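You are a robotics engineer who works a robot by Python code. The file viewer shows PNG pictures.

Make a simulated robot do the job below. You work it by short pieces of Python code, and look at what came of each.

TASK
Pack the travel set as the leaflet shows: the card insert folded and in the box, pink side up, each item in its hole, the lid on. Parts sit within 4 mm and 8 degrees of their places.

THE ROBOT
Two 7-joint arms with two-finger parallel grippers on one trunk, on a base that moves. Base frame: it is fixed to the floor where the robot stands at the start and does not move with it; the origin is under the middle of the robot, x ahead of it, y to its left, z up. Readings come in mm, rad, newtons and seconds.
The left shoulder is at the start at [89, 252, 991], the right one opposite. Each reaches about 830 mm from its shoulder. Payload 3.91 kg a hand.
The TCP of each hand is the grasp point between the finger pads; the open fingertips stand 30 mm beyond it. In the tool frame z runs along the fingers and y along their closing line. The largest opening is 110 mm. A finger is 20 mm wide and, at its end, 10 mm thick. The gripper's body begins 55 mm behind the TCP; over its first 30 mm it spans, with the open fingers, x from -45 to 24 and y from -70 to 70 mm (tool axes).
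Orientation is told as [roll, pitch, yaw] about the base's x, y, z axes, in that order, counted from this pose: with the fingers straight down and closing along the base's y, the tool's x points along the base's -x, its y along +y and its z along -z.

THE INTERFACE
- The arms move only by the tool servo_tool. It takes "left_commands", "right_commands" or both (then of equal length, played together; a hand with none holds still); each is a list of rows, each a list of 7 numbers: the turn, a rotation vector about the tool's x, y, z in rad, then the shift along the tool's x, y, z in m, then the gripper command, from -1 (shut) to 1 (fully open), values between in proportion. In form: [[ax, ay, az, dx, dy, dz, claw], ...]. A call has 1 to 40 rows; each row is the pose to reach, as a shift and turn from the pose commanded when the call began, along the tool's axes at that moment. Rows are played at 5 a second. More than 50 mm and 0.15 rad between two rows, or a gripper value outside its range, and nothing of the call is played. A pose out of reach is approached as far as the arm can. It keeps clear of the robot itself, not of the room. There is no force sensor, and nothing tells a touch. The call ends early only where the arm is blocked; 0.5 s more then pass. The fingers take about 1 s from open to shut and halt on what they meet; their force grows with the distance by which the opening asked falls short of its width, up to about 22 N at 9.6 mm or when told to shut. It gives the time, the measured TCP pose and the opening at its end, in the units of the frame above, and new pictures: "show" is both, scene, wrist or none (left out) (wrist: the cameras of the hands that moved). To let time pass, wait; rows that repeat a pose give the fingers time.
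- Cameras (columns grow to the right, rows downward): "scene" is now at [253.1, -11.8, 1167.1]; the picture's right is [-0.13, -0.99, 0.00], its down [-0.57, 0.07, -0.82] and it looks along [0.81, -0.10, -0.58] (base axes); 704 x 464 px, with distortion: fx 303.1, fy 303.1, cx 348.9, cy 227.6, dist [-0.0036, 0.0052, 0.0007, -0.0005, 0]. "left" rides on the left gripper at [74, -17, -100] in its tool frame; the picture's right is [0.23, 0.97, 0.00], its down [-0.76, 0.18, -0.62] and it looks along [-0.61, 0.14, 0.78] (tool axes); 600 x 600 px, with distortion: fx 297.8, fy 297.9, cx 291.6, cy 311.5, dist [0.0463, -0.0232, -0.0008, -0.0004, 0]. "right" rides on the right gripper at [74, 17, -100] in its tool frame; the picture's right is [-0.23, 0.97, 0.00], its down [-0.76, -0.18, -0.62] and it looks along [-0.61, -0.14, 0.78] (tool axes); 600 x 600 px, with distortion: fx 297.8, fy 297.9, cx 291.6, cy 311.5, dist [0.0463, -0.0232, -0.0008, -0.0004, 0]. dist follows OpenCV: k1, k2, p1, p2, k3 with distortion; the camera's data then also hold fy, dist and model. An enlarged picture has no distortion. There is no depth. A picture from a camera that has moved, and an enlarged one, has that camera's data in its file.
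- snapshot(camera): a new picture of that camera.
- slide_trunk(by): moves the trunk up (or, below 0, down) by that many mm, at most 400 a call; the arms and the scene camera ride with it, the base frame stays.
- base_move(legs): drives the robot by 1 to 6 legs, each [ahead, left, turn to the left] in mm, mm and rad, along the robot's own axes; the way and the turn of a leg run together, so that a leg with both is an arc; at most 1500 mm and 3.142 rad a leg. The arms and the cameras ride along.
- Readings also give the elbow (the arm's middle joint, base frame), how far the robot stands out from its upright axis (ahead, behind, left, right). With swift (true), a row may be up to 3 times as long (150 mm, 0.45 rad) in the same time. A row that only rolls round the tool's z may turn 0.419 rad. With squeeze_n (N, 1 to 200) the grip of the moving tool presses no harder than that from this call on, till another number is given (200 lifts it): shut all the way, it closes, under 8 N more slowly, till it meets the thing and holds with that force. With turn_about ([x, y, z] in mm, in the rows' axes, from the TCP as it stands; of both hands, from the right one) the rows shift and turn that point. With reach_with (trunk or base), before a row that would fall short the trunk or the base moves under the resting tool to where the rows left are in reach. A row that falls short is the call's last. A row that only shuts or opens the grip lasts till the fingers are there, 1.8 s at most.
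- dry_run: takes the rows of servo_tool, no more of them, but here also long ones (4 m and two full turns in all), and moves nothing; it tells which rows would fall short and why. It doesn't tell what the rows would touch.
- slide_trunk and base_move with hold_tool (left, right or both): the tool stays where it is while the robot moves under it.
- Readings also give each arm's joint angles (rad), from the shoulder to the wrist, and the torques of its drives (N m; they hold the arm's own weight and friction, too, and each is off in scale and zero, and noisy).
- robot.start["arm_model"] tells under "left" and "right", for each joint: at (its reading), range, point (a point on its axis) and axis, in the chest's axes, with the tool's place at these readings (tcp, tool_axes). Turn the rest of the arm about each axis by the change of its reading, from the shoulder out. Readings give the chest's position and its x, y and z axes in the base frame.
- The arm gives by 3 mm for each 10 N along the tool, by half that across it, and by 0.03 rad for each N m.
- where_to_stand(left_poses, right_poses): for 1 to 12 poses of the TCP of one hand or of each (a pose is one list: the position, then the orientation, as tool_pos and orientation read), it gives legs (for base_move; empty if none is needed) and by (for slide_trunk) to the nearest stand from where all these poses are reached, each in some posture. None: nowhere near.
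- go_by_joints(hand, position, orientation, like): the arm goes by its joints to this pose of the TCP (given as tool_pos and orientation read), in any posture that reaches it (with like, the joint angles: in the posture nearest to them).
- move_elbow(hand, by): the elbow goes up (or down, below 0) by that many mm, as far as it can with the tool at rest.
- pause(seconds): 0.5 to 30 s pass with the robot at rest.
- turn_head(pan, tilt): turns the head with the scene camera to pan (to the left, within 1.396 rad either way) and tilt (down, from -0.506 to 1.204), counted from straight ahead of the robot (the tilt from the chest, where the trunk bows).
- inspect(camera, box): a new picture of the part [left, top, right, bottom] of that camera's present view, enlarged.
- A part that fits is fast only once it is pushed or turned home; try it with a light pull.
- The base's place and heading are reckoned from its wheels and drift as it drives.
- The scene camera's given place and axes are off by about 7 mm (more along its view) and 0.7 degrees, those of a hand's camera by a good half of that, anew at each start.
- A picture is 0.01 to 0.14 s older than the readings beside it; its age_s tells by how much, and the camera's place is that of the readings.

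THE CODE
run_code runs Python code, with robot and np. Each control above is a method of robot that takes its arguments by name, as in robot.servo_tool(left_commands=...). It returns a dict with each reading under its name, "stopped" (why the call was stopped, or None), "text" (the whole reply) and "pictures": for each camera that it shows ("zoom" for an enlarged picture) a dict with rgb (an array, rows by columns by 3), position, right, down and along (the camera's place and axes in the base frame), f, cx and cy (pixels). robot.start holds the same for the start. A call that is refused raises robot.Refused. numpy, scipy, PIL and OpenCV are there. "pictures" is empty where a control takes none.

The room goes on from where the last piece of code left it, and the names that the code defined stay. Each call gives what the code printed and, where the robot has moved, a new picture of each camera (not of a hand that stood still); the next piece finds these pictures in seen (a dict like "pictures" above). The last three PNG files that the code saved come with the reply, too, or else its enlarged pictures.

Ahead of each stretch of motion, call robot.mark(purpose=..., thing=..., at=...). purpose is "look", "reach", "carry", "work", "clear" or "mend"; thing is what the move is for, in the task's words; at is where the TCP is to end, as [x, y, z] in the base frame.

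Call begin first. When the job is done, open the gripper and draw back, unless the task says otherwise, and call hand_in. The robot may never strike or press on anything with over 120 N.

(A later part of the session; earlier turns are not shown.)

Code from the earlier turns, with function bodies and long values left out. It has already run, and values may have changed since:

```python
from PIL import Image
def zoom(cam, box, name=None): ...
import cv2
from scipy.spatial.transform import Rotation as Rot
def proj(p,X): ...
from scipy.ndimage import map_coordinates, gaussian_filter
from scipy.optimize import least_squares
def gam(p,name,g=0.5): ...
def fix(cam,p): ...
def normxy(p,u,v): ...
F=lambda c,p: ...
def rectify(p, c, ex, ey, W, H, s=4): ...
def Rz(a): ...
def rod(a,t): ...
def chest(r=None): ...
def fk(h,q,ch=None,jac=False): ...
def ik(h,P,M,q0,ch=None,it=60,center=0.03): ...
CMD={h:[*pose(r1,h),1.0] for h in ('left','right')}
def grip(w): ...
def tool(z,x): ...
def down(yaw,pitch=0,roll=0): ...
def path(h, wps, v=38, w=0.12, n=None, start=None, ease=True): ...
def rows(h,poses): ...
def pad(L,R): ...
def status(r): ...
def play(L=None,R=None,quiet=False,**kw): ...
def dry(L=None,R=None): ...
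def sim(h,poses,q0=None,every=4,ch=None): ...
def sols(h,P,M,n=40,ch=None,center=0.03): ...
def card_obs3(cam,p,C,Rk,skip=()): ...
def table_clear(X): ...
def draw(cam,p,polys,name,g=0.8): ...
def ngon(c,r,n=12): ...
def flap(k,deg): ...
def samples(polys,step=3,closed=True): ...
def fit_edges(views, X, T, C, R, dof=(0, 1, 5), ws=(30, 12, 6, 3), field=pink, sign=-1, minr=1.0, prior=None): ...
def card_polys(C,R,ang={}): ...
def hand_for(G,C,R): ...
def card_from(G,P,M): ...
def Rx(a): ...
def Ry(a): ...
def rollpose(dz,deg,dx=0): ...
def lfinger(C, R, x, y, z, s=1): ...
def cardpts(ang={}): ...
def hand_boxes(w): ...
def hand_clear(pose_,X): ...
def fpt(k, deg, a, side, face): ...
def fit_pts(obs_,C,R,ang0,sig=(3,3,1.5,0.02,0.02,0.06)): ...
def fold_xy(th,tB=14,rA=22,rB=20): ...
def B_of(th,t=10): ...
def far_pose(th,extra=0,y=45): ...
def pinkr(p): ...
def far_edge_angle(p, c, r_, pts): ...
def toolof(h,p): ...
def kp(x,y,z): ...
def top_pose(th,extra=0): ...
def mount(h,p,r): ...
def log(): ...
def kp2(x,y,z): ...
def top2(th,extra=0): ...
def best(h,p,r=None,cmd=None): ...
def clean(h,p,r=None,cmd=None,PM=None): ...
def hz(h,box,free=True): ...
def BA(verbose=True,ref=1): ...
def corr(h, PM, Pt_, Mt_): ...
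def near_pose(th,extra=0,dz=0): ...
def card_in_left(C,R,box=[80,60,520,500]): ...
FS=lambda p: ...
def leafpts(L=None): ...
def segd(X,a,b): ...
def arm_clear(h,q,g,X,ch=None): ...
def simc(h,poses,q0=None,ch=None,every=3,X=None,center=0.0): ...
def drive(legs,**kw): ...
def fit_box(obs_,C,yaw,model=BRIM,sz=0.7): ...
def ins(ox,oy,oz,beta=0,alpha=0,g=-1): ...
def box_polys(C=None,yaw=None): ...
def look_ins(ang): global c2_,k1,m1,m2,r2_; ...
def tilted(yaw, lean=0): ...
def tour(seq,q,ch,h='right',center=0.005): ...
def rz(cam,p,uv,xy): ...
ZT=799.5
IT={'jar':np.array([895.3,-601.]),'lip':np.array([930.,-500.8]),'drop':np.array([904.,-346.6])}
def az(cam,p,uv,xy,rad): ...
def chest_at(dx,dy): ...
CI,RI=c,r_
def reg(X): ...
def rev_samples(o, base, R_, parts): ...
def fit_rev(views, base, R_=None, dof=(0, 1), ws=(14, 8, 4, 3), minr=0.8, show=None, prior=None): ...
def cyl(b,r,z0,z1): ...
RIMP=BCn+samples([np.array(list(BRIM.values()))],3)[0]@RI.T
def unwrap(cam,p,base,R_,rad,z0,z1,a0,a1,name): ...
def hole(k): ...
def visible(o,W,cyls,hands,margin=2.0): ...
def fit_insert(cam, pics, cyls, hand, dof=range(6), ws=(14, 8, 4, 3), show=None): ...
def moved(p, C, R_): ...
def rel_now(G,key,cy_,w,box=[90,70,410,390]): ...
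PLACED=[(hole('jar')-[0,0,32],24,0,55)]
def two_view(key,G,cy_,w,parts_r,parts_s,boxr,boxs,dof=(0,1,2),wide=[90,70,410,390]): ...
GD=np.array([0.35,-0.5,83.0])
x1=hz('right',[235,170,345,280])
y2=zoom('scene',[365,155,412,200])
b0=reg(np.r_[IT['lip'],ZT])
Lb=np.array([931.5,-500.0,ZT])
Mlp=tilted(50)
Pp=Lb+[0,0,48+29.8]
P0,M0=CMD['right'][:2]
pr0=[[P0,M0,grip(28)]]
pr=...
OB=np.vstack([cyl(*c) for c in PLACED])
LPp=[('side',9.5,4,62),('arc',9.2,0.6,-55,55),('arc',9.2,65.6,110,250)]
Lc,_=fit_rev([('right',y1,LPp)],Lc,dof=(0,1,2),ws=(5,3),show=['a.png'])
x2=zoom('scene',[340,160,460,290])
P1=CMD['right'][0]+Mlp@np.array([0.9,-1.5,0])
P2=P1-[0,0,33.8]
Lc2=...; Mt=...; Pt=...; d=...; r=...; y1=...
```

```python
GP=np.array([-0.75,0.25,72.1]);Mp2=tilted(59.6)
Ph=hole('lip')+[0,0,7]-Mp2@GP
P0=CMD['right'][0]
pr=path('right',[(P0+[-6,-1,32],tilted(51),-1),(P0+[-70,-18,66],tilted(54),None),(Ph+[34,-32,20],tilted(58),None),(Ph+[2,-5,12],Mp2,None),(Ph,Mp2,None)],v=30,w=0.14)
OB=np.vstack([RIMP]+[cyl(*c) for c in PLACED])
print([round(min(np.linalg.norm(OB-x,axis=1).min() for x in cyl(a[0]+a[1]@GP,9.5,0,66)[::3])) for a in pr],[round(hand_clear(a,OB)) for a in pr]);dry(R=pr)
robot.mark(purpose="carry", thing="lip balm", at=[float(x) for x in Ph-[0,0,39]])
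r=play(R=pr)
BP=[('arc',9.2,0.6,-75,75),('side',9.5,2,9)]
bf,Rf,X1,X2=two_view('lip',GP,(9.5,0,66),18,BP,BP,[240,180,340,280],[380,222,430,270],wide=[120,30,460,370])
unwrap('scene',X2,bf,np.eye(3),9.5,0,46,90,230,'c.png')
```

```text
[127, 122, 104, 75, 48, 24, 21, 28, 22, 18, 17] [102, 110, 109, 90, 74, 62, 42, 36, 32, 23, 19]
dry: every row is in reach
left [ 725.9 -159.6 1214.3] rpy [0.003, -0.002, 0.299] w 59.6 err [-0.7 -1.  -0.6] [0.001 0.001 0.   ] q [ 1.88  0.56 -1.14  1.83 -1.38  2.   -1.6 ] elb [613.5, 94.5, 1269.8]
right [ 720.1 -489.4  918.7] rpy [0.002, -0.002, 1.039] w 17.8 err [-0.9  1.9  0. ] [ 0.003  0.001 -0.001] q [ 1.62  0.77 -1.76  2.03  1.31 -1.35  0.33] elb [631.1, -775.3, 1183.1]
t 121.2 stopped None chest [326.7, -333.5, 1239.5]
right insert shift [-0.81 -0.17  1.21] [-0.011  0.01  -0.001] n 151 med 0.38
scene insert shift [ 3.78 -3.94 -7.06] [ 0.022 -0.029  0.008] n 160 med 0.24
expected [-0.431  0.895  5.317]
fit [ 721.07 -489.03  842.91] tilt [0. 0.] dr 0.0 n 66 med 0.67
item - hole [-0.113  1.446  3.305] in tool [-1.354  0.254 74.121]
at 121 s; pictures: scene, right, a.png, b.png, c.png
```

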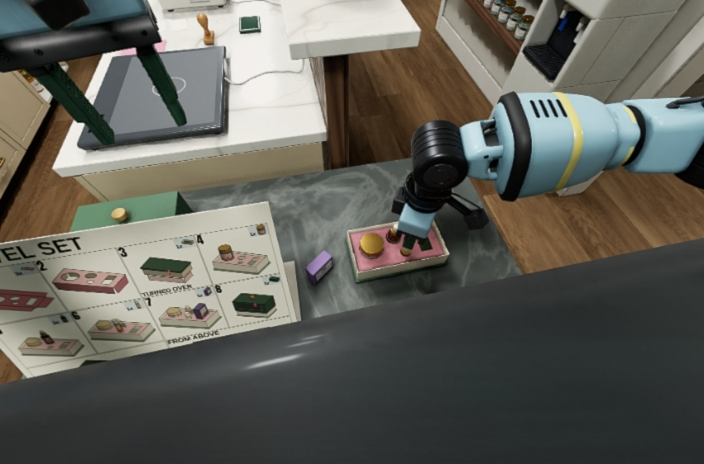

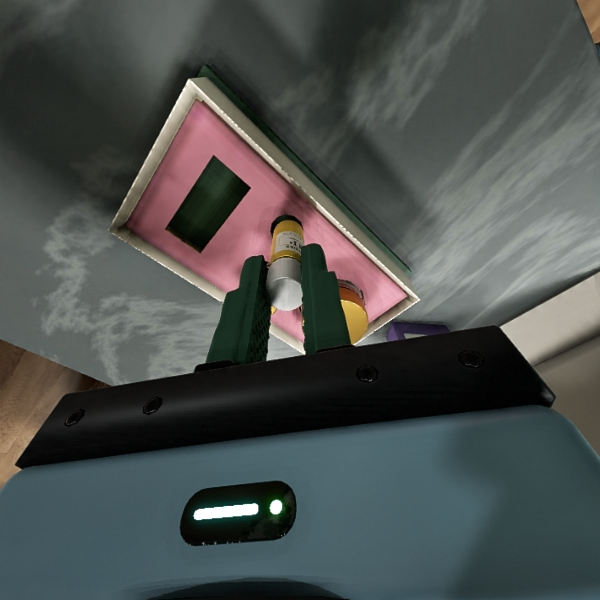

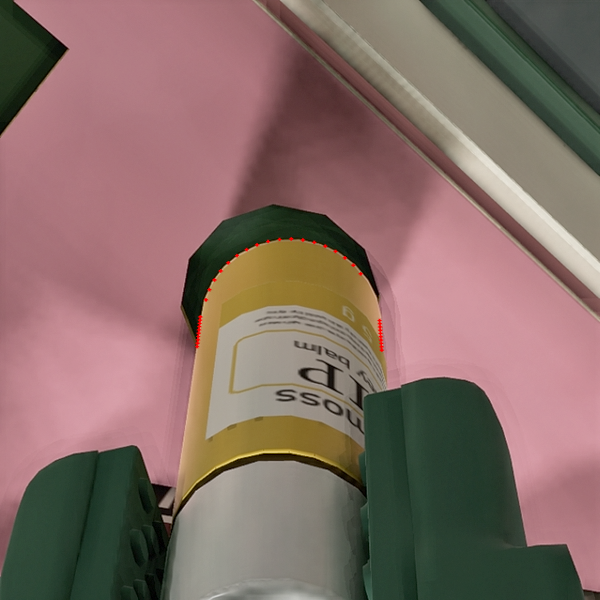

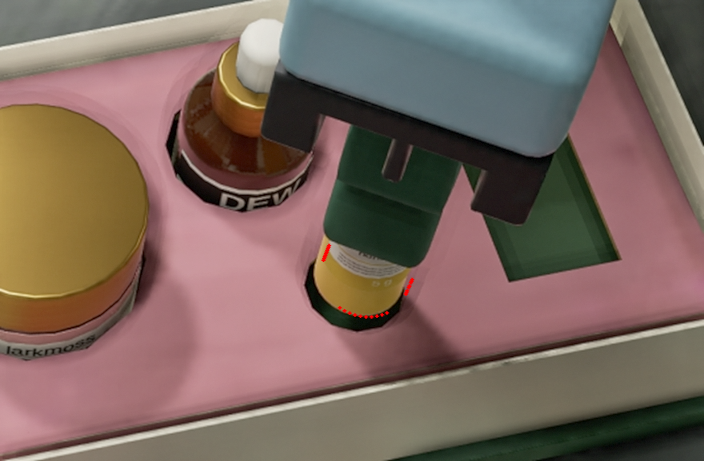

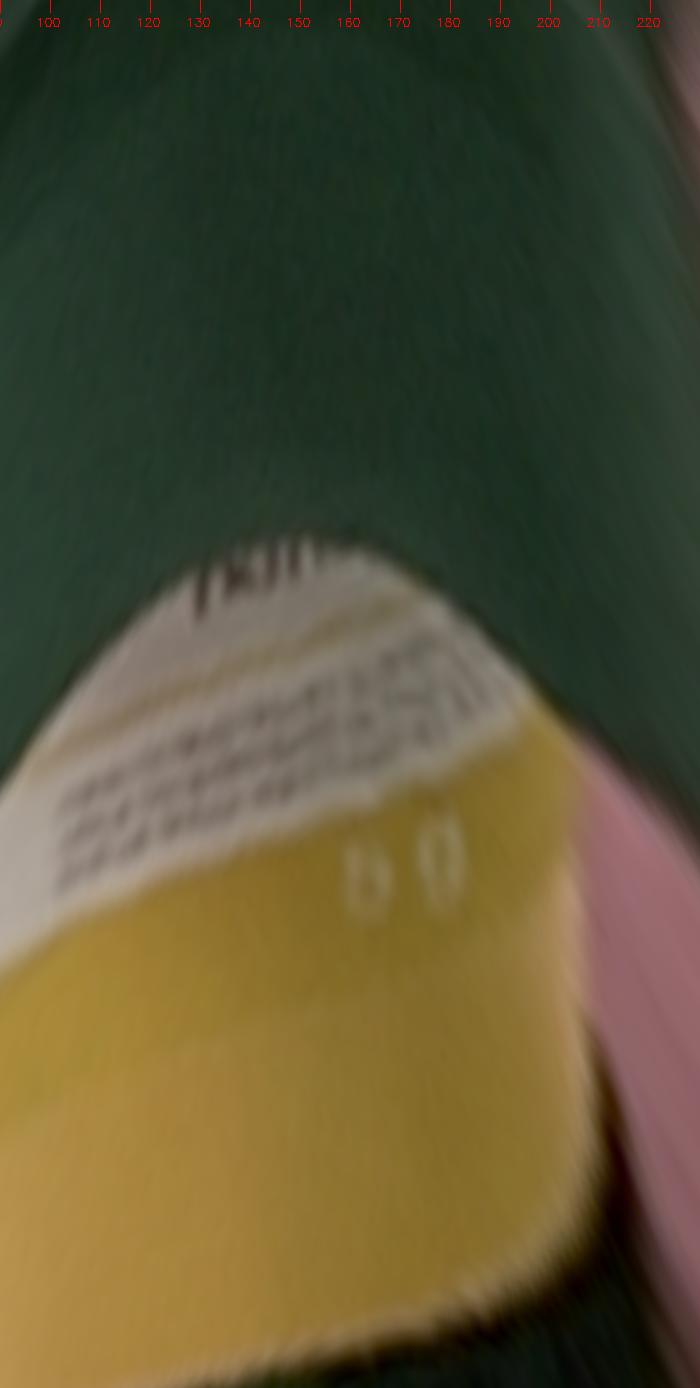

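```python
x3=hz('right',[90,50,450,410]);x1=clean('right',zoom('right',[240,180,340,280]),PM=x3['tool']);x4=zoom('scene',[340,205,460,290]);x2=zoom('scene',[380,222,430,270])
Pt,Mt=x3['tool'];cy=[(Pt+Mt@GP,9.5,0,66)]+PLACED
Cr,Rr=fit_insert('right',[x3,x1],cy,(Pt,Mt,18,False),dof=(0,1,2,5),ws=(10,6,3),show='c.png');Cs_,Rs_=fit_insert('scene',[x4,x2],cy,(Pt,Mt,18,True),dof=(0,1,5),ws=(10,6,3))
X1,X2=moved(x1,Cr,Rr),moved(x2,Cs_,Rs_);b=X1['tool'][0]+X1['tool'][1]@GP;print('expected',b-hole('lip'))
bf,Rf=fit_rev([('right',X1,BP),('scene',X2,BP)],b,dof=(0,1,2),ws=(8,5,3))
print('item - hole',bf-hole('lip'),'in tool',X1['tool'][1].T@(bf-X1['tool'][0]))
ring=lambda c,r_:np.array([c+[r_*np.cos(a),r_*np.sin(a),0] for a in np.linspace(0,2*np.pi,48,endpoint=False)])
pol=card_polys(CI,RI,{})[:4]+[(ring(bf+[0,0,0.6],9.2),(255,0,0)),(ring(np.r_[bf[:2],CI[2]],9.5),(255,255,0))]
draw('right',X1,pol,'a.png');draw('scene',X2,pol,'b.png')
```

```text
right insert shift [-0.5  -0.42  0.65] [0.    0.    0.001] n 152 med 0.33
scene insert shift [-0.39  0.06  0.  ] [ 0.     0.    -0.001] n 173 med 0.57
expected [-0.708  1.246  6.233]
fit [ 720.26 -489.12  845.57] tilt [0. 0.] dr 0.0 n 79 med 0.31
item - hole [-0.924  1.358  5.973] in tool [-0.736  0.491 72.361]
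at 121 s; pictures: c.png, a.png, b.png
```

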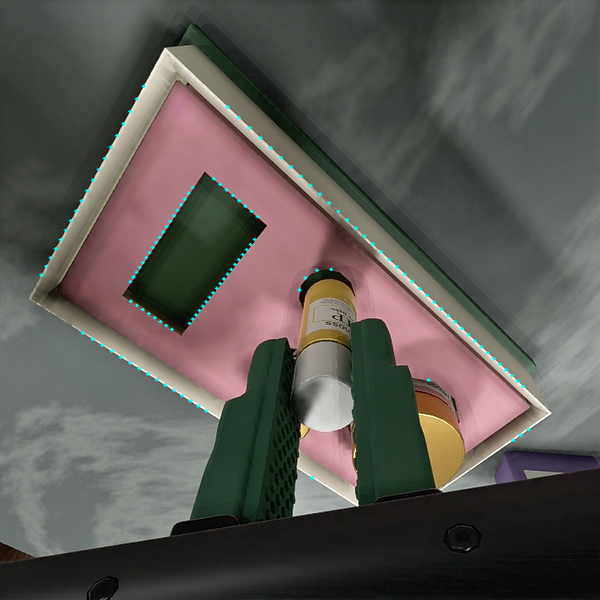

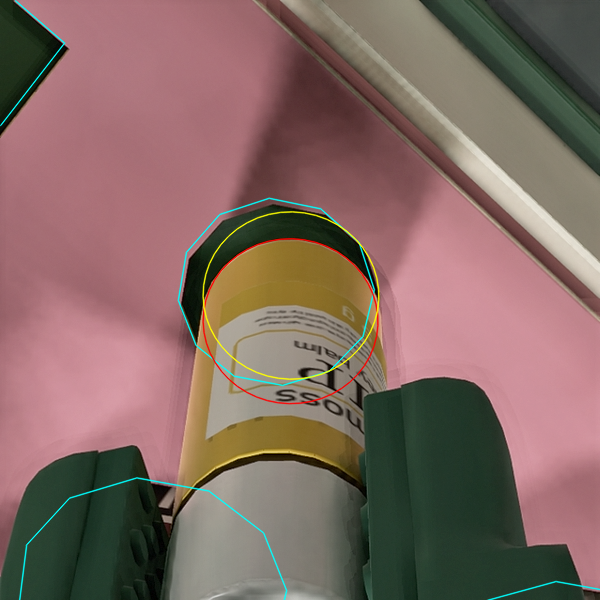

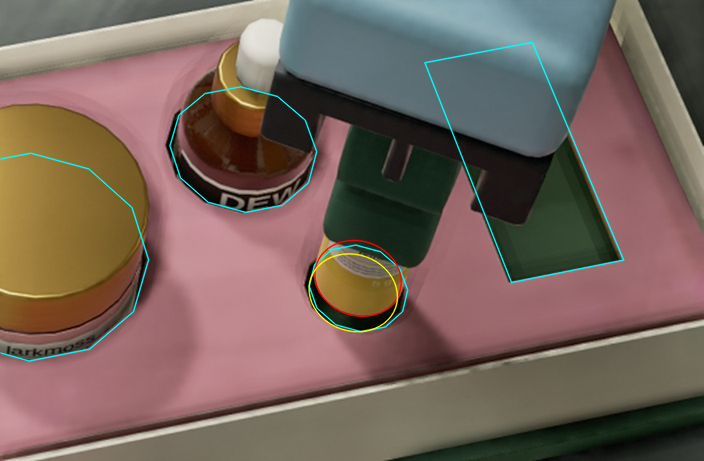

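```python
import inspect as _i
P0=CMD['right'][0].copy();M=CMD['right'][1]
P1=P0+np.array([0.8,-0.7,-3.0]);P2=P0+np.array([0.8,-0.7,-10.0])
robot.mark(purpose='carry',thing='lip balm',at=list(P0+np.array([0.8,-0.7,-38.0])))
r=play(R=path('right',[(P1,M,-1),(P2,M,-1)],v=4))
d,X=rel_now(G=GP,key='lip',cy_=(9.5,0,66),w=0.5)
b=X['tool'][0]+X['tool'][1]@GP
print(X['tool'][0],CMD['right'][0],b)
gam(X,'a.png',0.8)
```

```text
left [ 726.  -159.4 1214.2] rpy [0.003, -0.002, 0.299] w 59.6 err [-0.6 -0.8 -0.7] [0.001 0.001 0.   ] q [ 1.88  0.56 -1.14  1.83 -1.38  2.   -1.6 ] elb [613.5, 94.5, 1269.8]
right [ 721.  -490.5  907.9] rpy [0.001, -0.003, 1.04] w 17.8 err [-0.8  1.5 -0.8] [ 0.003 -0.001 -0.   ] q [ 1.6   0.77 -1.76  2.01  1.3  -1.33  0.32] elb [630.3, -779.4, 1180.2]
t 122.5 stopped None chest [326.7, -333.3, 1239.5]
right insert shift [-0.23 -0.65 -0.45] [ 0.    -0.     0.001] n 119 med 0.24
item - hole [ 0.601  0.625 -2.716]
[ 721.7   -490.839  908.981] [ 721.822 -491.952  908.7  ] [ 721.787 -489.854  836.884]
at 123 s; pictures: scene, right, a.png
```

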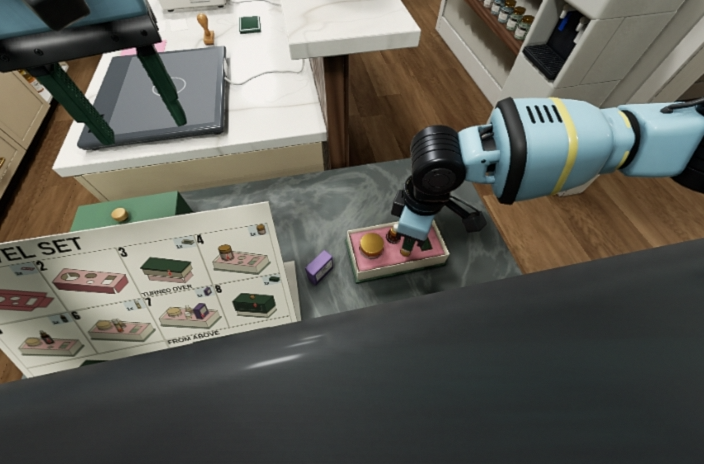

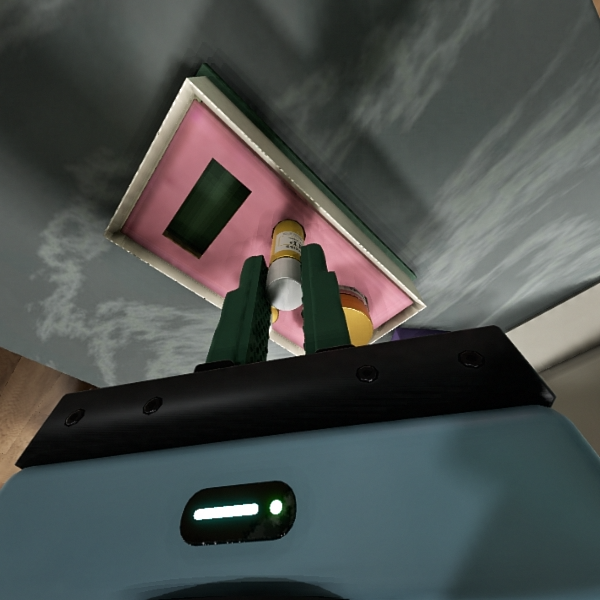

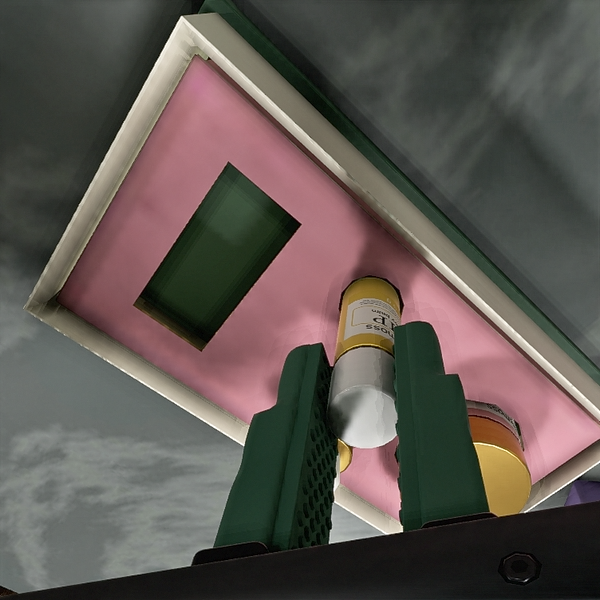

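```python
P0=CMD['right'][0].copy();M=CMD['right'][1]
P1=np.array([P0[0]-0.2,P0[1],879.7])
robot.mark(purpose='carry',thing='lip balm',at=list(P1))
r=play(R=path('right',[(P1,M,-1)],v=7))
d,X=rel_now(G=GP,key='lip',cy_=(9.5,0,66),w=0.5)
b=X['tool'][0]+X['tool'][1]@GP
print(X['tool'][0],CMD['right'][0],b)
gam(X,'a.png',0.8)
p=zoom('scene',[290,230,350,290],'b.png')
```

```text
left [ 726.  -159.4 1214.2] rpy [0.003, -0.002, 0.299] w 59.6 err [-0.6 -0.8 -0.7] [0.001 0.001 0.   ] q [ 1.88  0.56 -1.14  1.83 -1.38  2.   -1.6 ] elb [613.5, 94.5, 1269.8]
right [ 721.2 -491.9  879.8] rpy [0.001, -0.003, 1.04] w 17.8 err [-0.4  0.1  0.1] [ 0.003 -0.001 -0.   ] q [ 1.55  0.75 -1.78  1.97  1.24 -1.29  0.31] elb [628.7, -773.5, 1161.3]
t 124.2 stopped None chest [326.7, -333.3, 1239.5]
right insert shift [-0.   -0.63  0.04] [-0.    -0.001  0.001] n 109 med 0.31
item - hole [  0.241  -0.054 -32.081]
[ 721.377 -491.568  879.616] [ 721.622 -491.952  879.7  ] [ 721.427 -490.533  807.519]
at 124 s; pictures: scene, right, a.png, b.png
```

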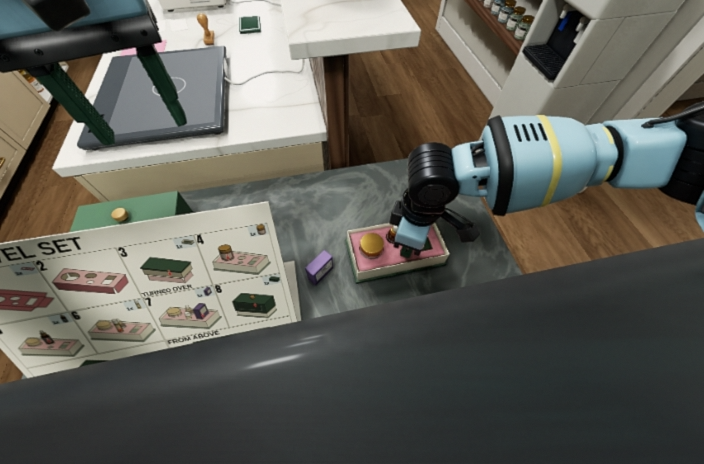

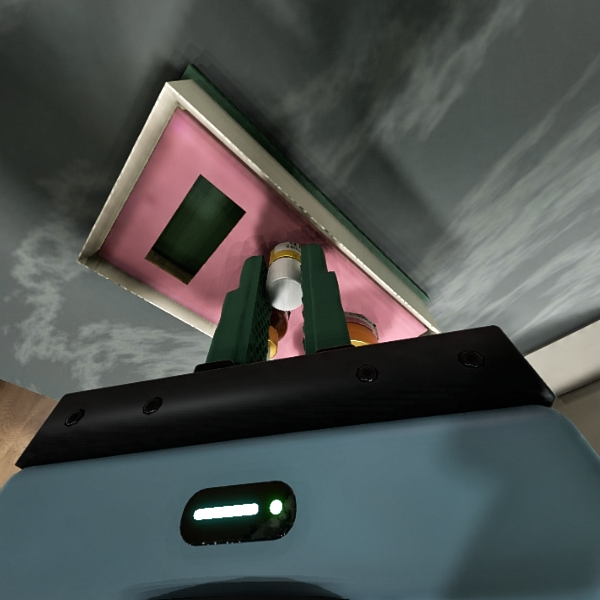

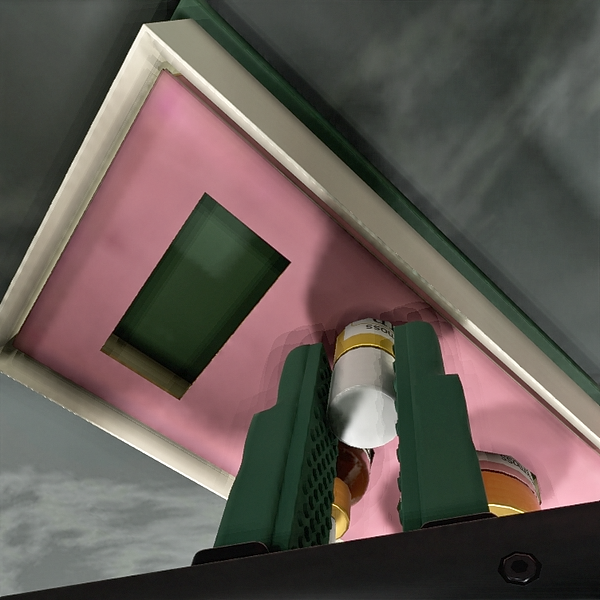

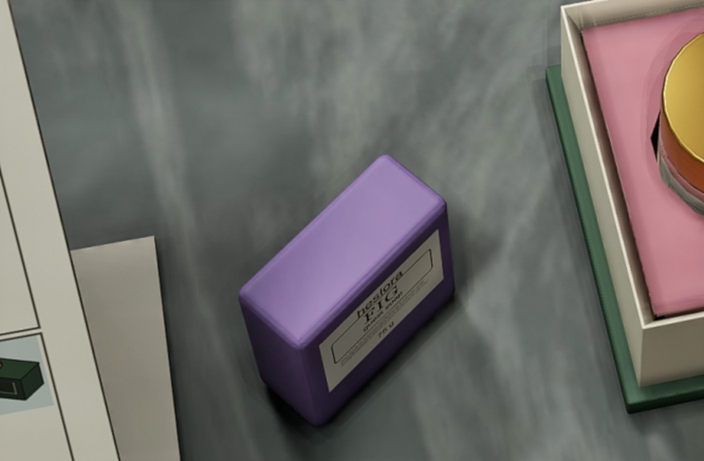

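```python
SP_s=p
l=robot.snapshot(camera='left')['pictures']['left'];Image.fromarray(l['rgb']).save('a.png')
print(proj(fix('left',l),np.array([[711,-312,830.]])), SP_s['rgb'].shape)
```

```text
[[184.091  53.789]] (461, 704, 3)
at 124 s; pictures: a.png
```

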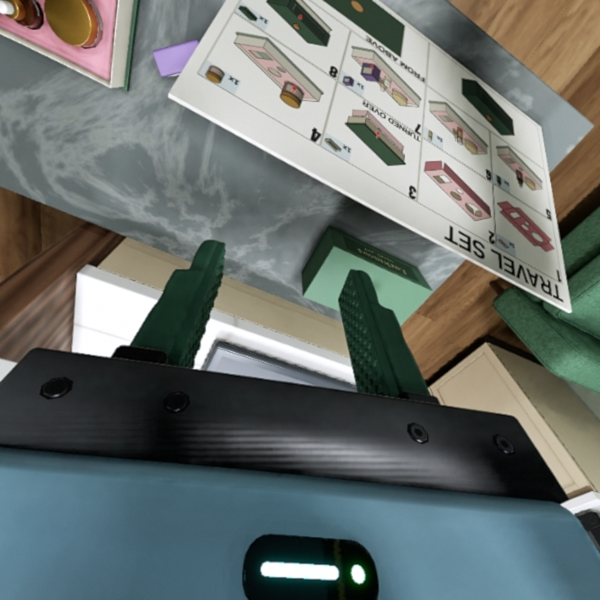

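```python
SP_l=hz('left',[130,10,230,110]);gam(SP_l,'a.png',0.8)
LID_l=hz('left',[285,200,445,360]);gam(LID_l,'b.png',0.7)
LID_s=zoom('scene',[65,165,200,254]);gam(LID_s,'c.png',0.8)
```

```text
at 124 s; pictures: a.png, b.png, c.png
```

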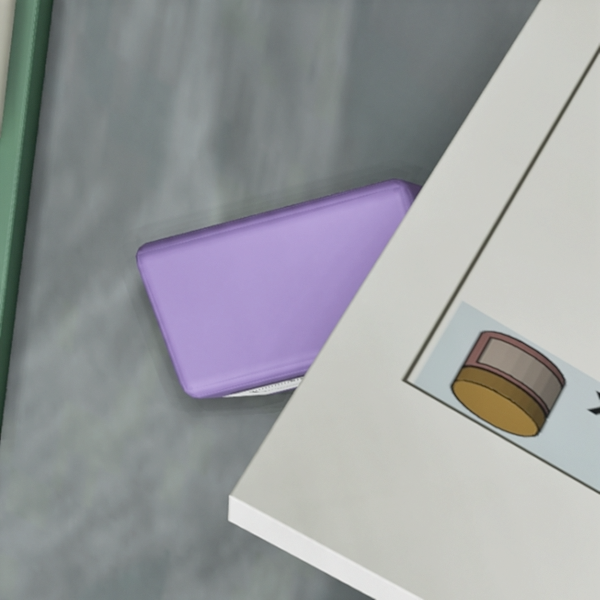

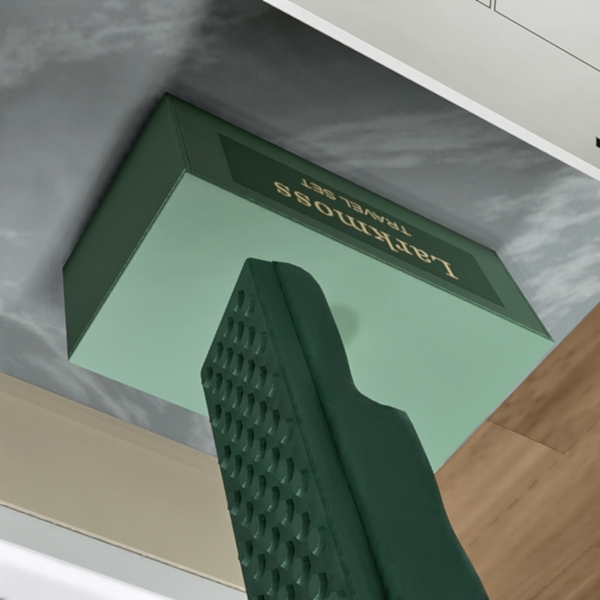

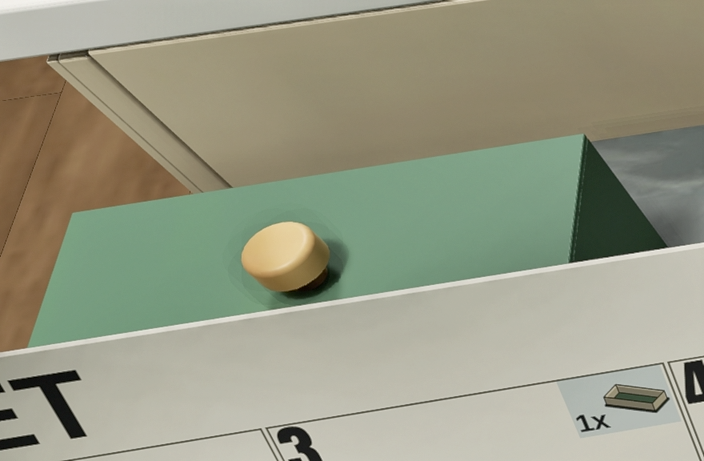

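```python
from scipy.spatial import ConvexHull
def purple(p):
    a=gaussian_filter(p['rgb'].astype(float),(0.8,0.8,0))+6
    return (a[...,2]-a[...,1])/(a[...,2]+a[...,1])
SPH=np.array([[np.cos(a)*np.cos(b),np.sin(a)*np.cos(b),np.sin(b)] for b in np.radians(np.arange(-90,91,15)) for a in np.radians(np.arange(0,360,15))])
def rbox(dim,rr):
    h=np.array(dim)/2-rr
    return np.vstack([np.array([sx*h[0],sy*h[1],dim[2]/2+sz*h[2]])+rr*SPH for sx in(-1,1) for sy in(-1,1) for sz in(-1,1)])
def contour(p,thr=0.07,excl=None,step=4):
    F=purple(p);m=(F>thr).astype(np.uint8);m=cv2.morphologyEx(m,cv2.MORPH_OPEN,np.ones((3,3),np.uint8))
    cs,_=cv2.findContours(m,cv2.RETR_EXTERNAL,cv2.CHAIN_APPROX_NONE);c=max(cs,key=len)[:,0].astype(float)[::step]
    if excl is not None: c=c[~excl(c)]
    return c
def sdist(q,Wd,c):
    U=proj(q,Wd);H=ConvexHull(U).equations;return (c@H[:,:2].T+H[:,2]).max(1)
cs=contour(SP_s);cl=contour(SP_l,excl=lambda c:(c[:,0]>410-(c[:,1]-185)*0.62-6)|((c[:,1]>372)&(c[:,0]>215)))
qs=fix('scene',SP_s);ql=fix('left',SP_l)
def res(x):
    Wd=np.array([x[0],x[1],ZT])+rbox(x[3:6],x[6])@Rz(np.radians(x[2])).T
    return np.r_[(sdist(qs,Wd,cs)+0.5)/qs['f']*620,(sdist(ql,Wd+[x[7],x[8],0],cl)+0.5)/ql['f']*480,x[7]/3,x[8]/3]
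s=least_squares(res,[711,-312,220.7,23,55,62,3,0,0],loss='cauchy',f_scale=0.3);print(s.x,np.median(np.abs(s.fun)))
x=s.x;Wd=np.array([x[0],x[1],ZT])+rbox(x[3:6],x[6])@Rz(np.radians(x[2])).T
def drawhull(cam,p,Wd,name,c=None):
    q=fix(cam,p);U=proj(q,Wd);H=U[ConvexHull(U).vertices];im=(255*(p['rgb']/255.)**0.7).astype(np.uint8).copy()
    cv2.polylines(im,[np.round(H*16).astype(np.int32)],True,(255,255,0),1,cv2.LINE_AA,4)
    if c is not None:
        for u in c: cv2.circle(im,tuple(np.round(u).astype(int)),1,(255,0,0),-1)
    Image.fromarray(im).save(name)
drawhull('scene',SP_s,Wd,'a.png',cs);drawhull('left',SP_l,Wd+[x[7],x[8],0],'b.png',cl)
SOAPX=x.copy()
# lid
LM=lambda d:{'tnr':(-d[0]/2,-d[1]/2,d[2]),'tfr':(d[0]/2,-d[1]/2,d[2]),'tnl':(-d[0]/2,d[1]/2,d[2]),'tfl':(d[0]/2,d[1]/2,d[2]),'bnr':(-d[0]/2,-d[1]/2,0),'bfr':(d[0]/2,-d[1]/2,0),'bnl':(-d[0]/2,d[1]/2,0)}
ob=[('left',LID_l,'tnr',(187,170)),('left',LID_l,'tfr',(68,360)),('left',LID_l,'tnl',(555,341)),('left',LID_l,'bnr',(166,92)),('left',LID_l,'bfr',(63,268)),('left',LID_l,'bnl',(495,251)),('scene',LID_s,'tfl',(72,213)),('scene',LID_s,'tfr',(585,134))]
def res(x):
    m=LM(x[3:6]);return np.r_[np.concatenate([(proj(fix(c,p),np.array([x[0],x[1],ZT+x[6]])+Rz(x[2])@np.array(m[k]))[0]-uv)/p['f']*550 for c,p,k,uv in ob]),x[6]/2]
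s=least_squares(res,[866,88,0,105,200,85,0]);print(s.x,np.round(s.fun,1));LIDX=s.x.copy()
```

```text
[ 714.124 -310.398  220.898   24.165   56.124   57.62     3.451    0.494
    0.124] 0.0688725574970819
[852.539  74.482   0.073 107.971 199.992  83.638   0.46 ] [-0.1  0.4  0.1  0.3  0.2  0.4 -0.  -0.4 -0.3  0.1  0.2 -0.1  0.5  0.4
 -0.1  0.2  0.2]
at 124 s; pictures: a.png, b.png
```

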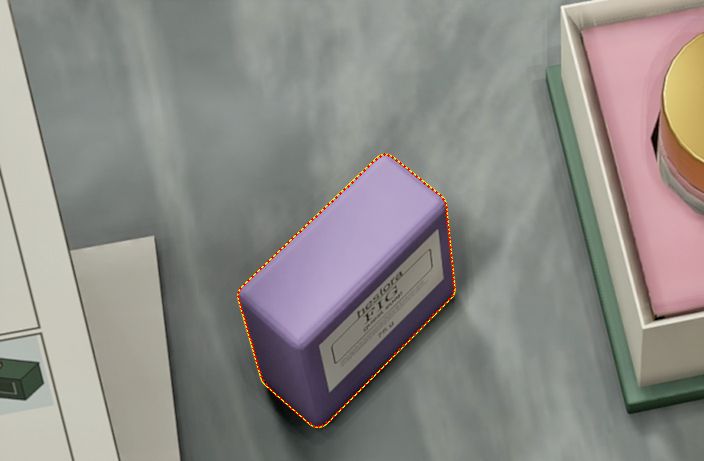

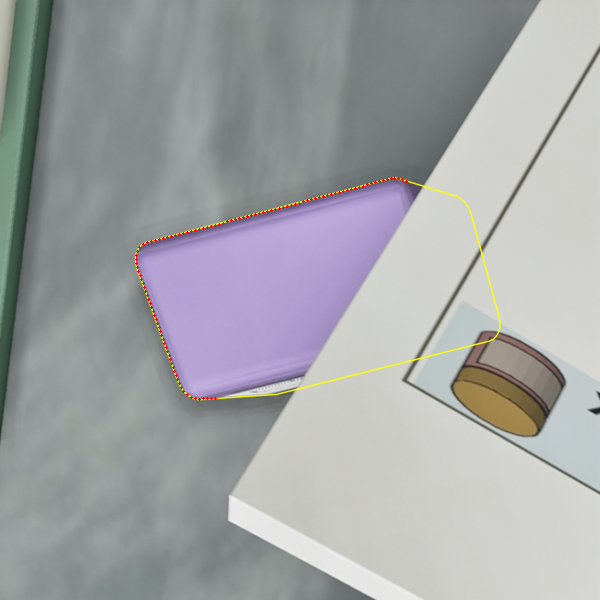

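```python
print(PLACED)
SOAPC=np.array([714.2,-310.4,ZT]);SOAPA=220.9;SD=(24.0,56.0,57.7)
lipb=np.r_[hole('lip')[:2]+[0.1,0.3],807.6]
PLACED2=PLACED+[(lipb,9.5,0,66)]
ITEMS=np.vstack([cyl(*c) for c in PLACED2]+[RIMP])
Ms=tilted(SOAPA-90,20);K=SOAPC+[0,0,47.0];Pg=K-21.8*Ms[:,2]
Mp=tilted(np.degrees(0.080)+180,20);Kp=hole('soap')+[0,0,-32+47.0];Pp=Kp-21.8*Mp[:,2]
print('grasp',Pg,'place',Pp)
for g in (24,32,36): print(g,hand_clear([Pp,Mp,grip(g)],ITEMS))
P0,M0,_=CMD['right']
Ppre=Pg-Ms[:,2]*52
wp=[(P0+[0,0,36],M0,grip(28)),(P0+[2,25,75],tilted(72,4),grip(34)),(np.array([735,-385,975.]),tilted(112,16),grip(46)),(Ppre,Ms,grip(46))]
ps=path('right',wp,start=[P0,M0,grip(28)],v=30,w=0.11)
print(len(ps));q,c=simc('right',ps,every=2);print(c,[round(float(hand_clear(p_,ITEMS)),1) for p_ in ps])
q,c=simc('right',path('right',[(Pg,Ms,grip(46))],start=ps[-1]),q0=q,every=2)
```

```text
[(array([ 738.837, -421.548,  807.6  ]), 24, 0, 55), (array([ 758.935, -473.309,  807.6  ]), 14.7, 0, 46), (array([ 758.935, -473.309,  807.6  ]), 9.3, 46, 78)]
grasp [ 719.082 -316.036  866.985] place [ 755.294 -533.592  875.085]
24 15.7501021692443
32 11.7501021692443
36 9.7501021692443
15
right 0 [ 722. -492.  888.] [ 1.56  0.76 -1.78  1.98  1.25 -1.31  0.31] e 0.0 elb [ 630. -773. 1167.] clear [169. 158.]
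right 2 [ 722. -486.  934.] [ 1.64  0.78 -1.73  2.05  1.33 -1.35  0.24] e 0.0 elb [ 631. -779. 1189.] clear [175. 157.]
right 4 [ 725. -458.  959.] [ 1.68  0.75 -1.7   2.05  1.39 -1.33  0.06] e 0.0 elb [ 639. -769. 1198.] clear [158. 146.]
right 6 [ 729. -435.  968.] [ 1.68  0.71 -1.67  2.01  1.45 -1.3  -0.16] e 0.0 elb [ 646. -758. 1198.] clear [145. 141.]
right 8 [ 733. -411.  973.] [ 1.67  0.66 -1.65  1.95  1.52 -1.27 -0.4 ] e 0.0 elb [ 654. -745. 1196.] clear [131. 126.]
right 10 [ 735. -384.  975.] [ 1.66  0.6  -1.63  1.88  1.58 -1.25 -0.64] e 0.0 elb [ 663. -725. 1191.] clear [111. 101.]
right 12 [ 733. -349.  943.] [ 1.59  0.48 -1.64  1.74  1.61 -1.23 -0.88] e 0.0 elb [ 674. -689. 1168.] clear [76. 75.]
right 14 [ 731. -329.  916.] [ 1.54  0.41 -1.65  1.65  1.62 -1.21 -1.02] e 0.0 elb [ 677. -666. 1151.] clear [61. 67.]
[61.318 67.357] [3.3, 7.7, 20.6, 36.7, 42.2, 47.5, 55.4, 65.8, 77.3, 80.7, 81.8, 74.9, 62.3, 53.6, 50.8]
right 0 [ 729. -328.  910.] [ 1.53  0.4  -1.66  1.64  1.61 -1.2  -1.02] e 0.0 elb [ 676. -664. 1148.] clear [61. 67.]
right 2 [ 721. -318.  873.] [ 1.48  0.36 -1.69  1.6   1.56 -1.15 -1.02] e 0.0 elb [ 673. -652. 1128.] clear [54. 67.]
right 3 [ 719. -316.  867.] [ 1.47  0.36 -1.7   1.59  1.55 -1.14 -1.02] e 0.0 elb [ 672. -650. 1125.] clear [53. 67.]
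at 124 s; pictures: none, as the robot has not moved
```

```python
robot.mark(purpose='clear',thing='lip balm',at=list(P0+[0,0,36]))
r=play(R=[[P0,M0,grip(28)]],quiet=True)
r=play(R=path('right',[(P0+[0,0,36],M0,grip(28))],v=18),quiet=True) if False else None
robot.mark(purpose='reach',thing='soap',at=list(Pg))
r=play(R=ps)
print(proj(fix('right',robot.snapshot(camera='right')['pictures']['right']),np.array([SOAPC+[0,0,30]])))
S2=hz('right',[190,130,390,330]);Wd=SOAPC+rbox(SD,3.45)@Rz(np.radians(SOAPA)).T
drawhull('right',S2,Wd,'a.png')
z=zoom('scene',[335,205,460,290],'b.png')
```

```text
left [ 726.  -159.4 1214.3] rpy [0.003, -0.002, 0.299] w 59.6 err [-0.6 -0.8 -0.6] [0.001 0.001 0.   ] q [ 1.87  0.56 -1.15  1.83 -1.38  2.   -1.6 ] elb [613.5, 94.5, 1269.8]
right [ 730.2 -328.8  916.7] rpy [0.006, -0.35, 2.28] w 46.5 err [-0.5  0.7  0.9] [-0.003  0.005 -0.003] q [ 1.54  0.4  -1.66  1.64  1.62 -1.21 -1.02] elb [678.1, -663.3, 1153.3]
t 128.2 stopped None chest [326.7, -333.4, 1241.3]
[[287.506 215.949]]
at 128 s; pictures: scene, right, a.png, b.png
```

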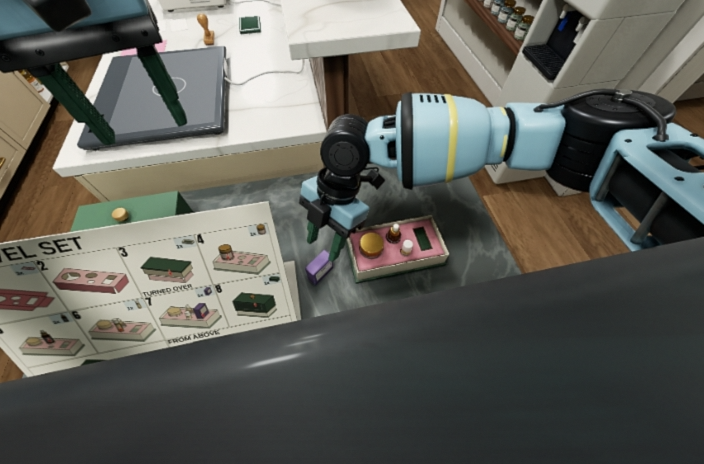

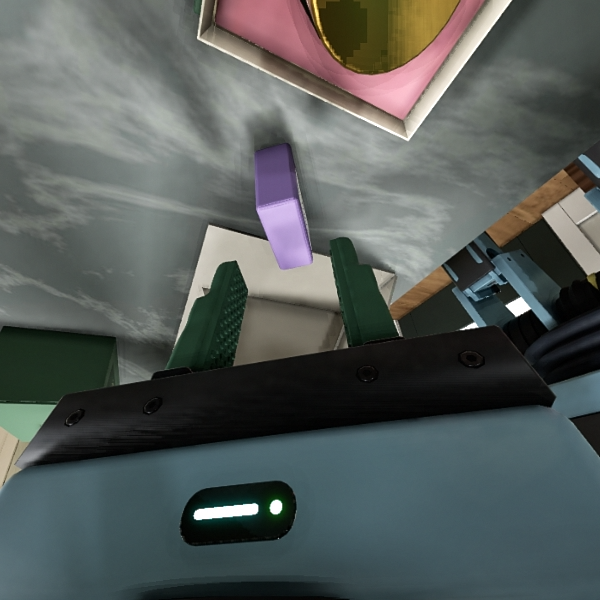

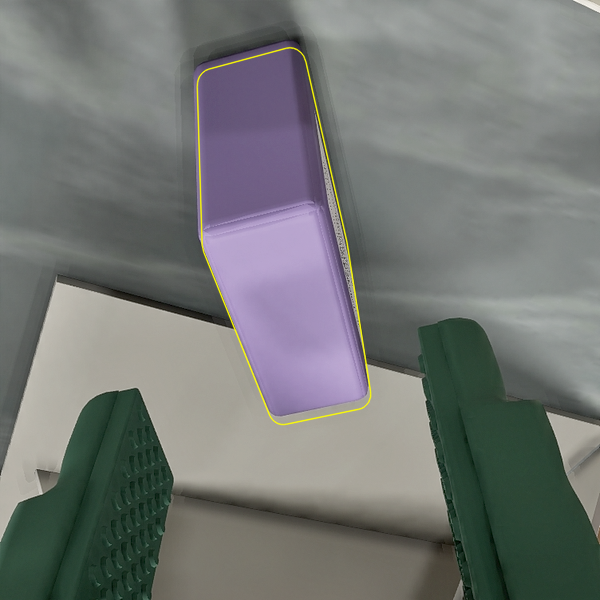

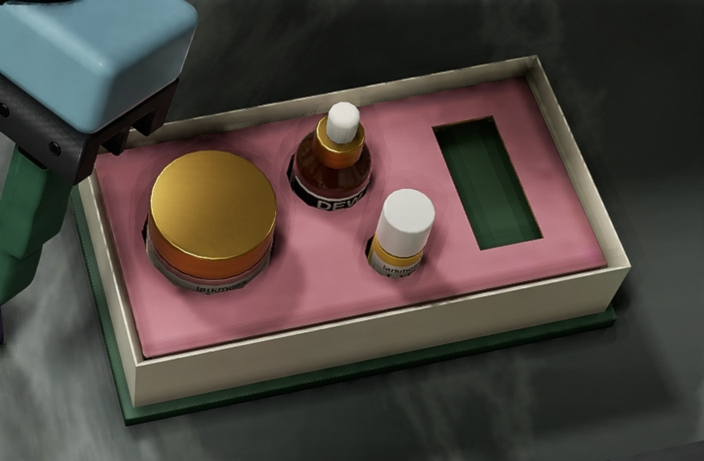

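```python
def fit_soap(views,C,R_,dof=(0,1,5),prior=None):
    B=rbox(SD,3.45);dof=list(dof);Q=[(fix(c,p),cn) for c,p,cn in views]
    def upd(x):
        d=np.zeros(6);d[dof]=x;return C+d[:3],Rot.from_rotvec(d[3:]/100).as_matrix()@R_
    def res(x):
        c,r_=upd(x);Wd=c+B@r_.T
        o=np.concatenate([(sdist(q,Wd,cn)+0.5)/q['f']*np.linalg.norm(q['position']-c) for q,cn in Q])
        return o if prior is None else np.r_[o,x/np.array(prior)]
    s=least_squares(res,np.zeros(len(dof)),loss='cauchy',f_scale=0.3);print('soap fit',np.round(s.x,2),'med',np.median(np.abs(s.fun)).round(2));return upd(s.x)
c2=contour(S2,excl=lambda c:(c[:,0]>305)&(c[:,1]>100)&(c[:,1]<370))
Cs,Rs_=fit_soap([('right',S2,c2)],SOAPC,Rz(np.radians(SOAPA)))
drawhull('right',S2,Cs+rbox(SD,3.45)@Rs_.T,'a.png',c2)
off=CMD['right'][0]-S2['tool'][0];print(off)
Cm=0.5*(Cs+SOAPC)
Pg=Cm+[0,0,47.0]-21.8*Ms[:,2]
robot.mark(purpose='reach',thing='soap',at=list(Pg))
r=play(R=path('right',[(Pg,Ms,grip(40))],v=16))
S3=hz('right',[190,150,390,350]);drawhull('right',S3,Cs+rbox(SD,3.45)@Rs_.T,'b.png')
```

```text
soap fit [ 1.36 -1.53  1.02] med 0.13
[-0.514  0.038 -0.308]
left [ 726.1 -159.3 1214.2] rpy [0.002, -0.002, 0.299] w 59.6 err [-0.5 -0.7 -0.7] [0. 0. 0.] q [ 1.87  0.56 -1.15  1.82 -1.38  2.   -1.6 ] elb [613.5, 94.5, 1269.8]
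right [ 719.3 -316.   868.7] rpy [-0.002, -0.35, 2.29] w 40.3 err [-0.5  0.8  1.7] [ 0.002 -0.001  0.005] q [ 1.45  0.35 -1.69  1.58  1.54 -1.15 -1.03] elb [669.5, -650.1, 1123.9]
t 130.0 stopped None chest [326.7, -333.3, 1241.3]
at 130 s; pictures: scene, right, a.png, b.png
```

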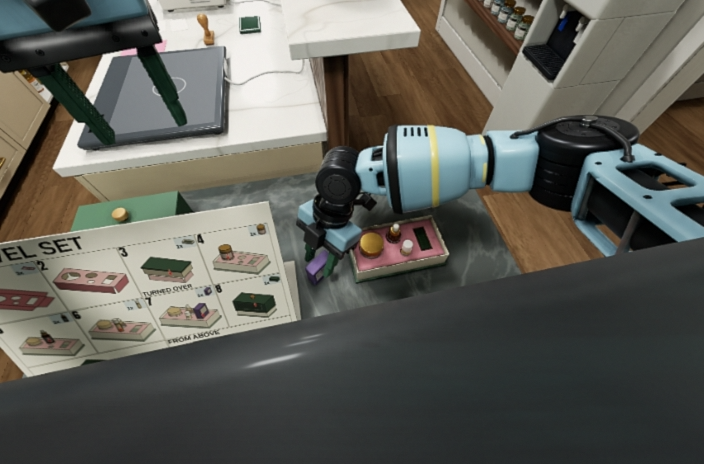

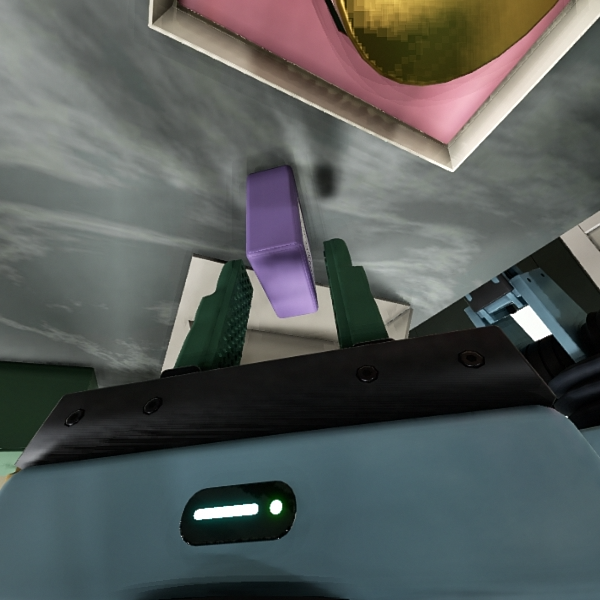

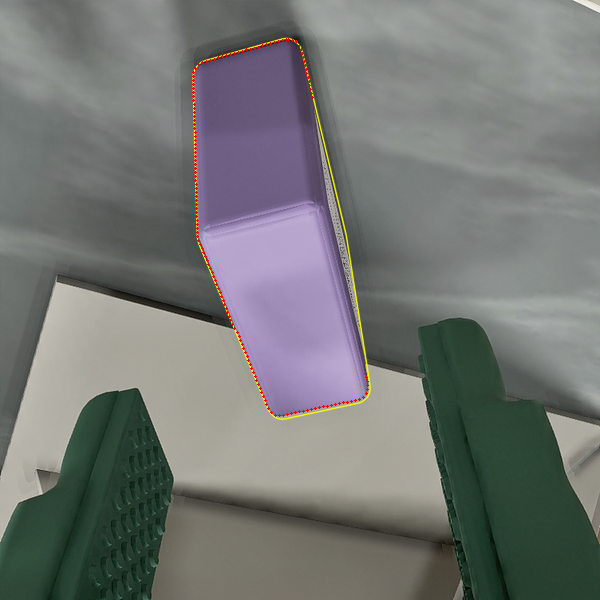

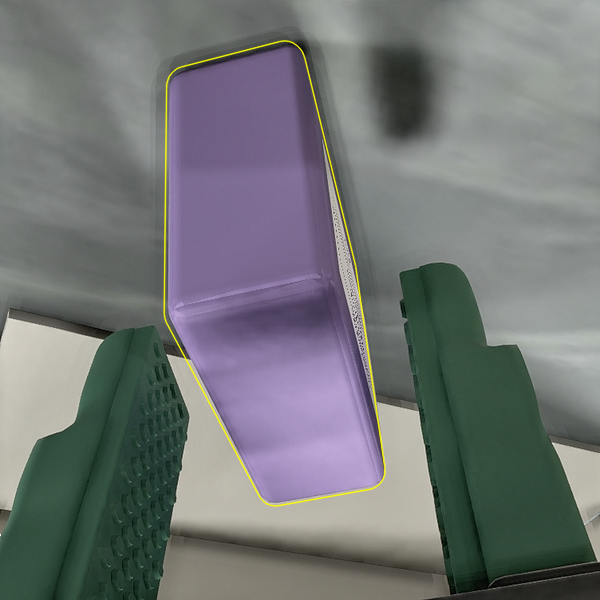

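```python
robot.mark(purpose='reach',thing='soap',at=list(Pg))
r=play(R=[[Pg,Ms,-1]])
S4=hz('right',[190,150,390,350]);Z4=zoom('scene',[290,230,350,290])
c4=contour(S4);drawhull('right',S4,SOAPC+rbox(SD,3.45)@Rz(np.radians(SOAPA)).T,'a.png',c4)
drawhull('scene',Z4,SOAPC+rbox(SD,3.45)@Rz(np.radians(SOAPA)).T,'b.png')
print(S4['tool'][0],S3['tool'][0],Pg)
```

```text
left [ 726.  -159.4 1214.1] rpy [0.003, -0.002, 0.299] w 59.6 err [-0.6 -0.8 -0.8] [0.001 0.001 0.   ] q [ 1.87  0.56 -1.15  1.82 -1.38  2.   -1.6 ] elb [613.5, 94.5, 1269.8]
right [ 719.3 -316.1  868.8] rpy [-0.002, -0.35, 2.29] w 23.6 err [-0.5  0.7  1.8] [ 0.002 -0.001  0.005] q [ 1.46  0.35 -1.69  1.58  1.54 -1.15 -1.03] elb [669.5, -650.1, 1123.9]
t 130.6 stopped None chest [326.6, -333.4, 1241.2]
[ 719.825 -316.962  867.69 ] [ 719.824 -316.862  867.622] [ 719.763 -316.801  866.985]
at 131 s; pictures: scene, right, a.png, b.png
```

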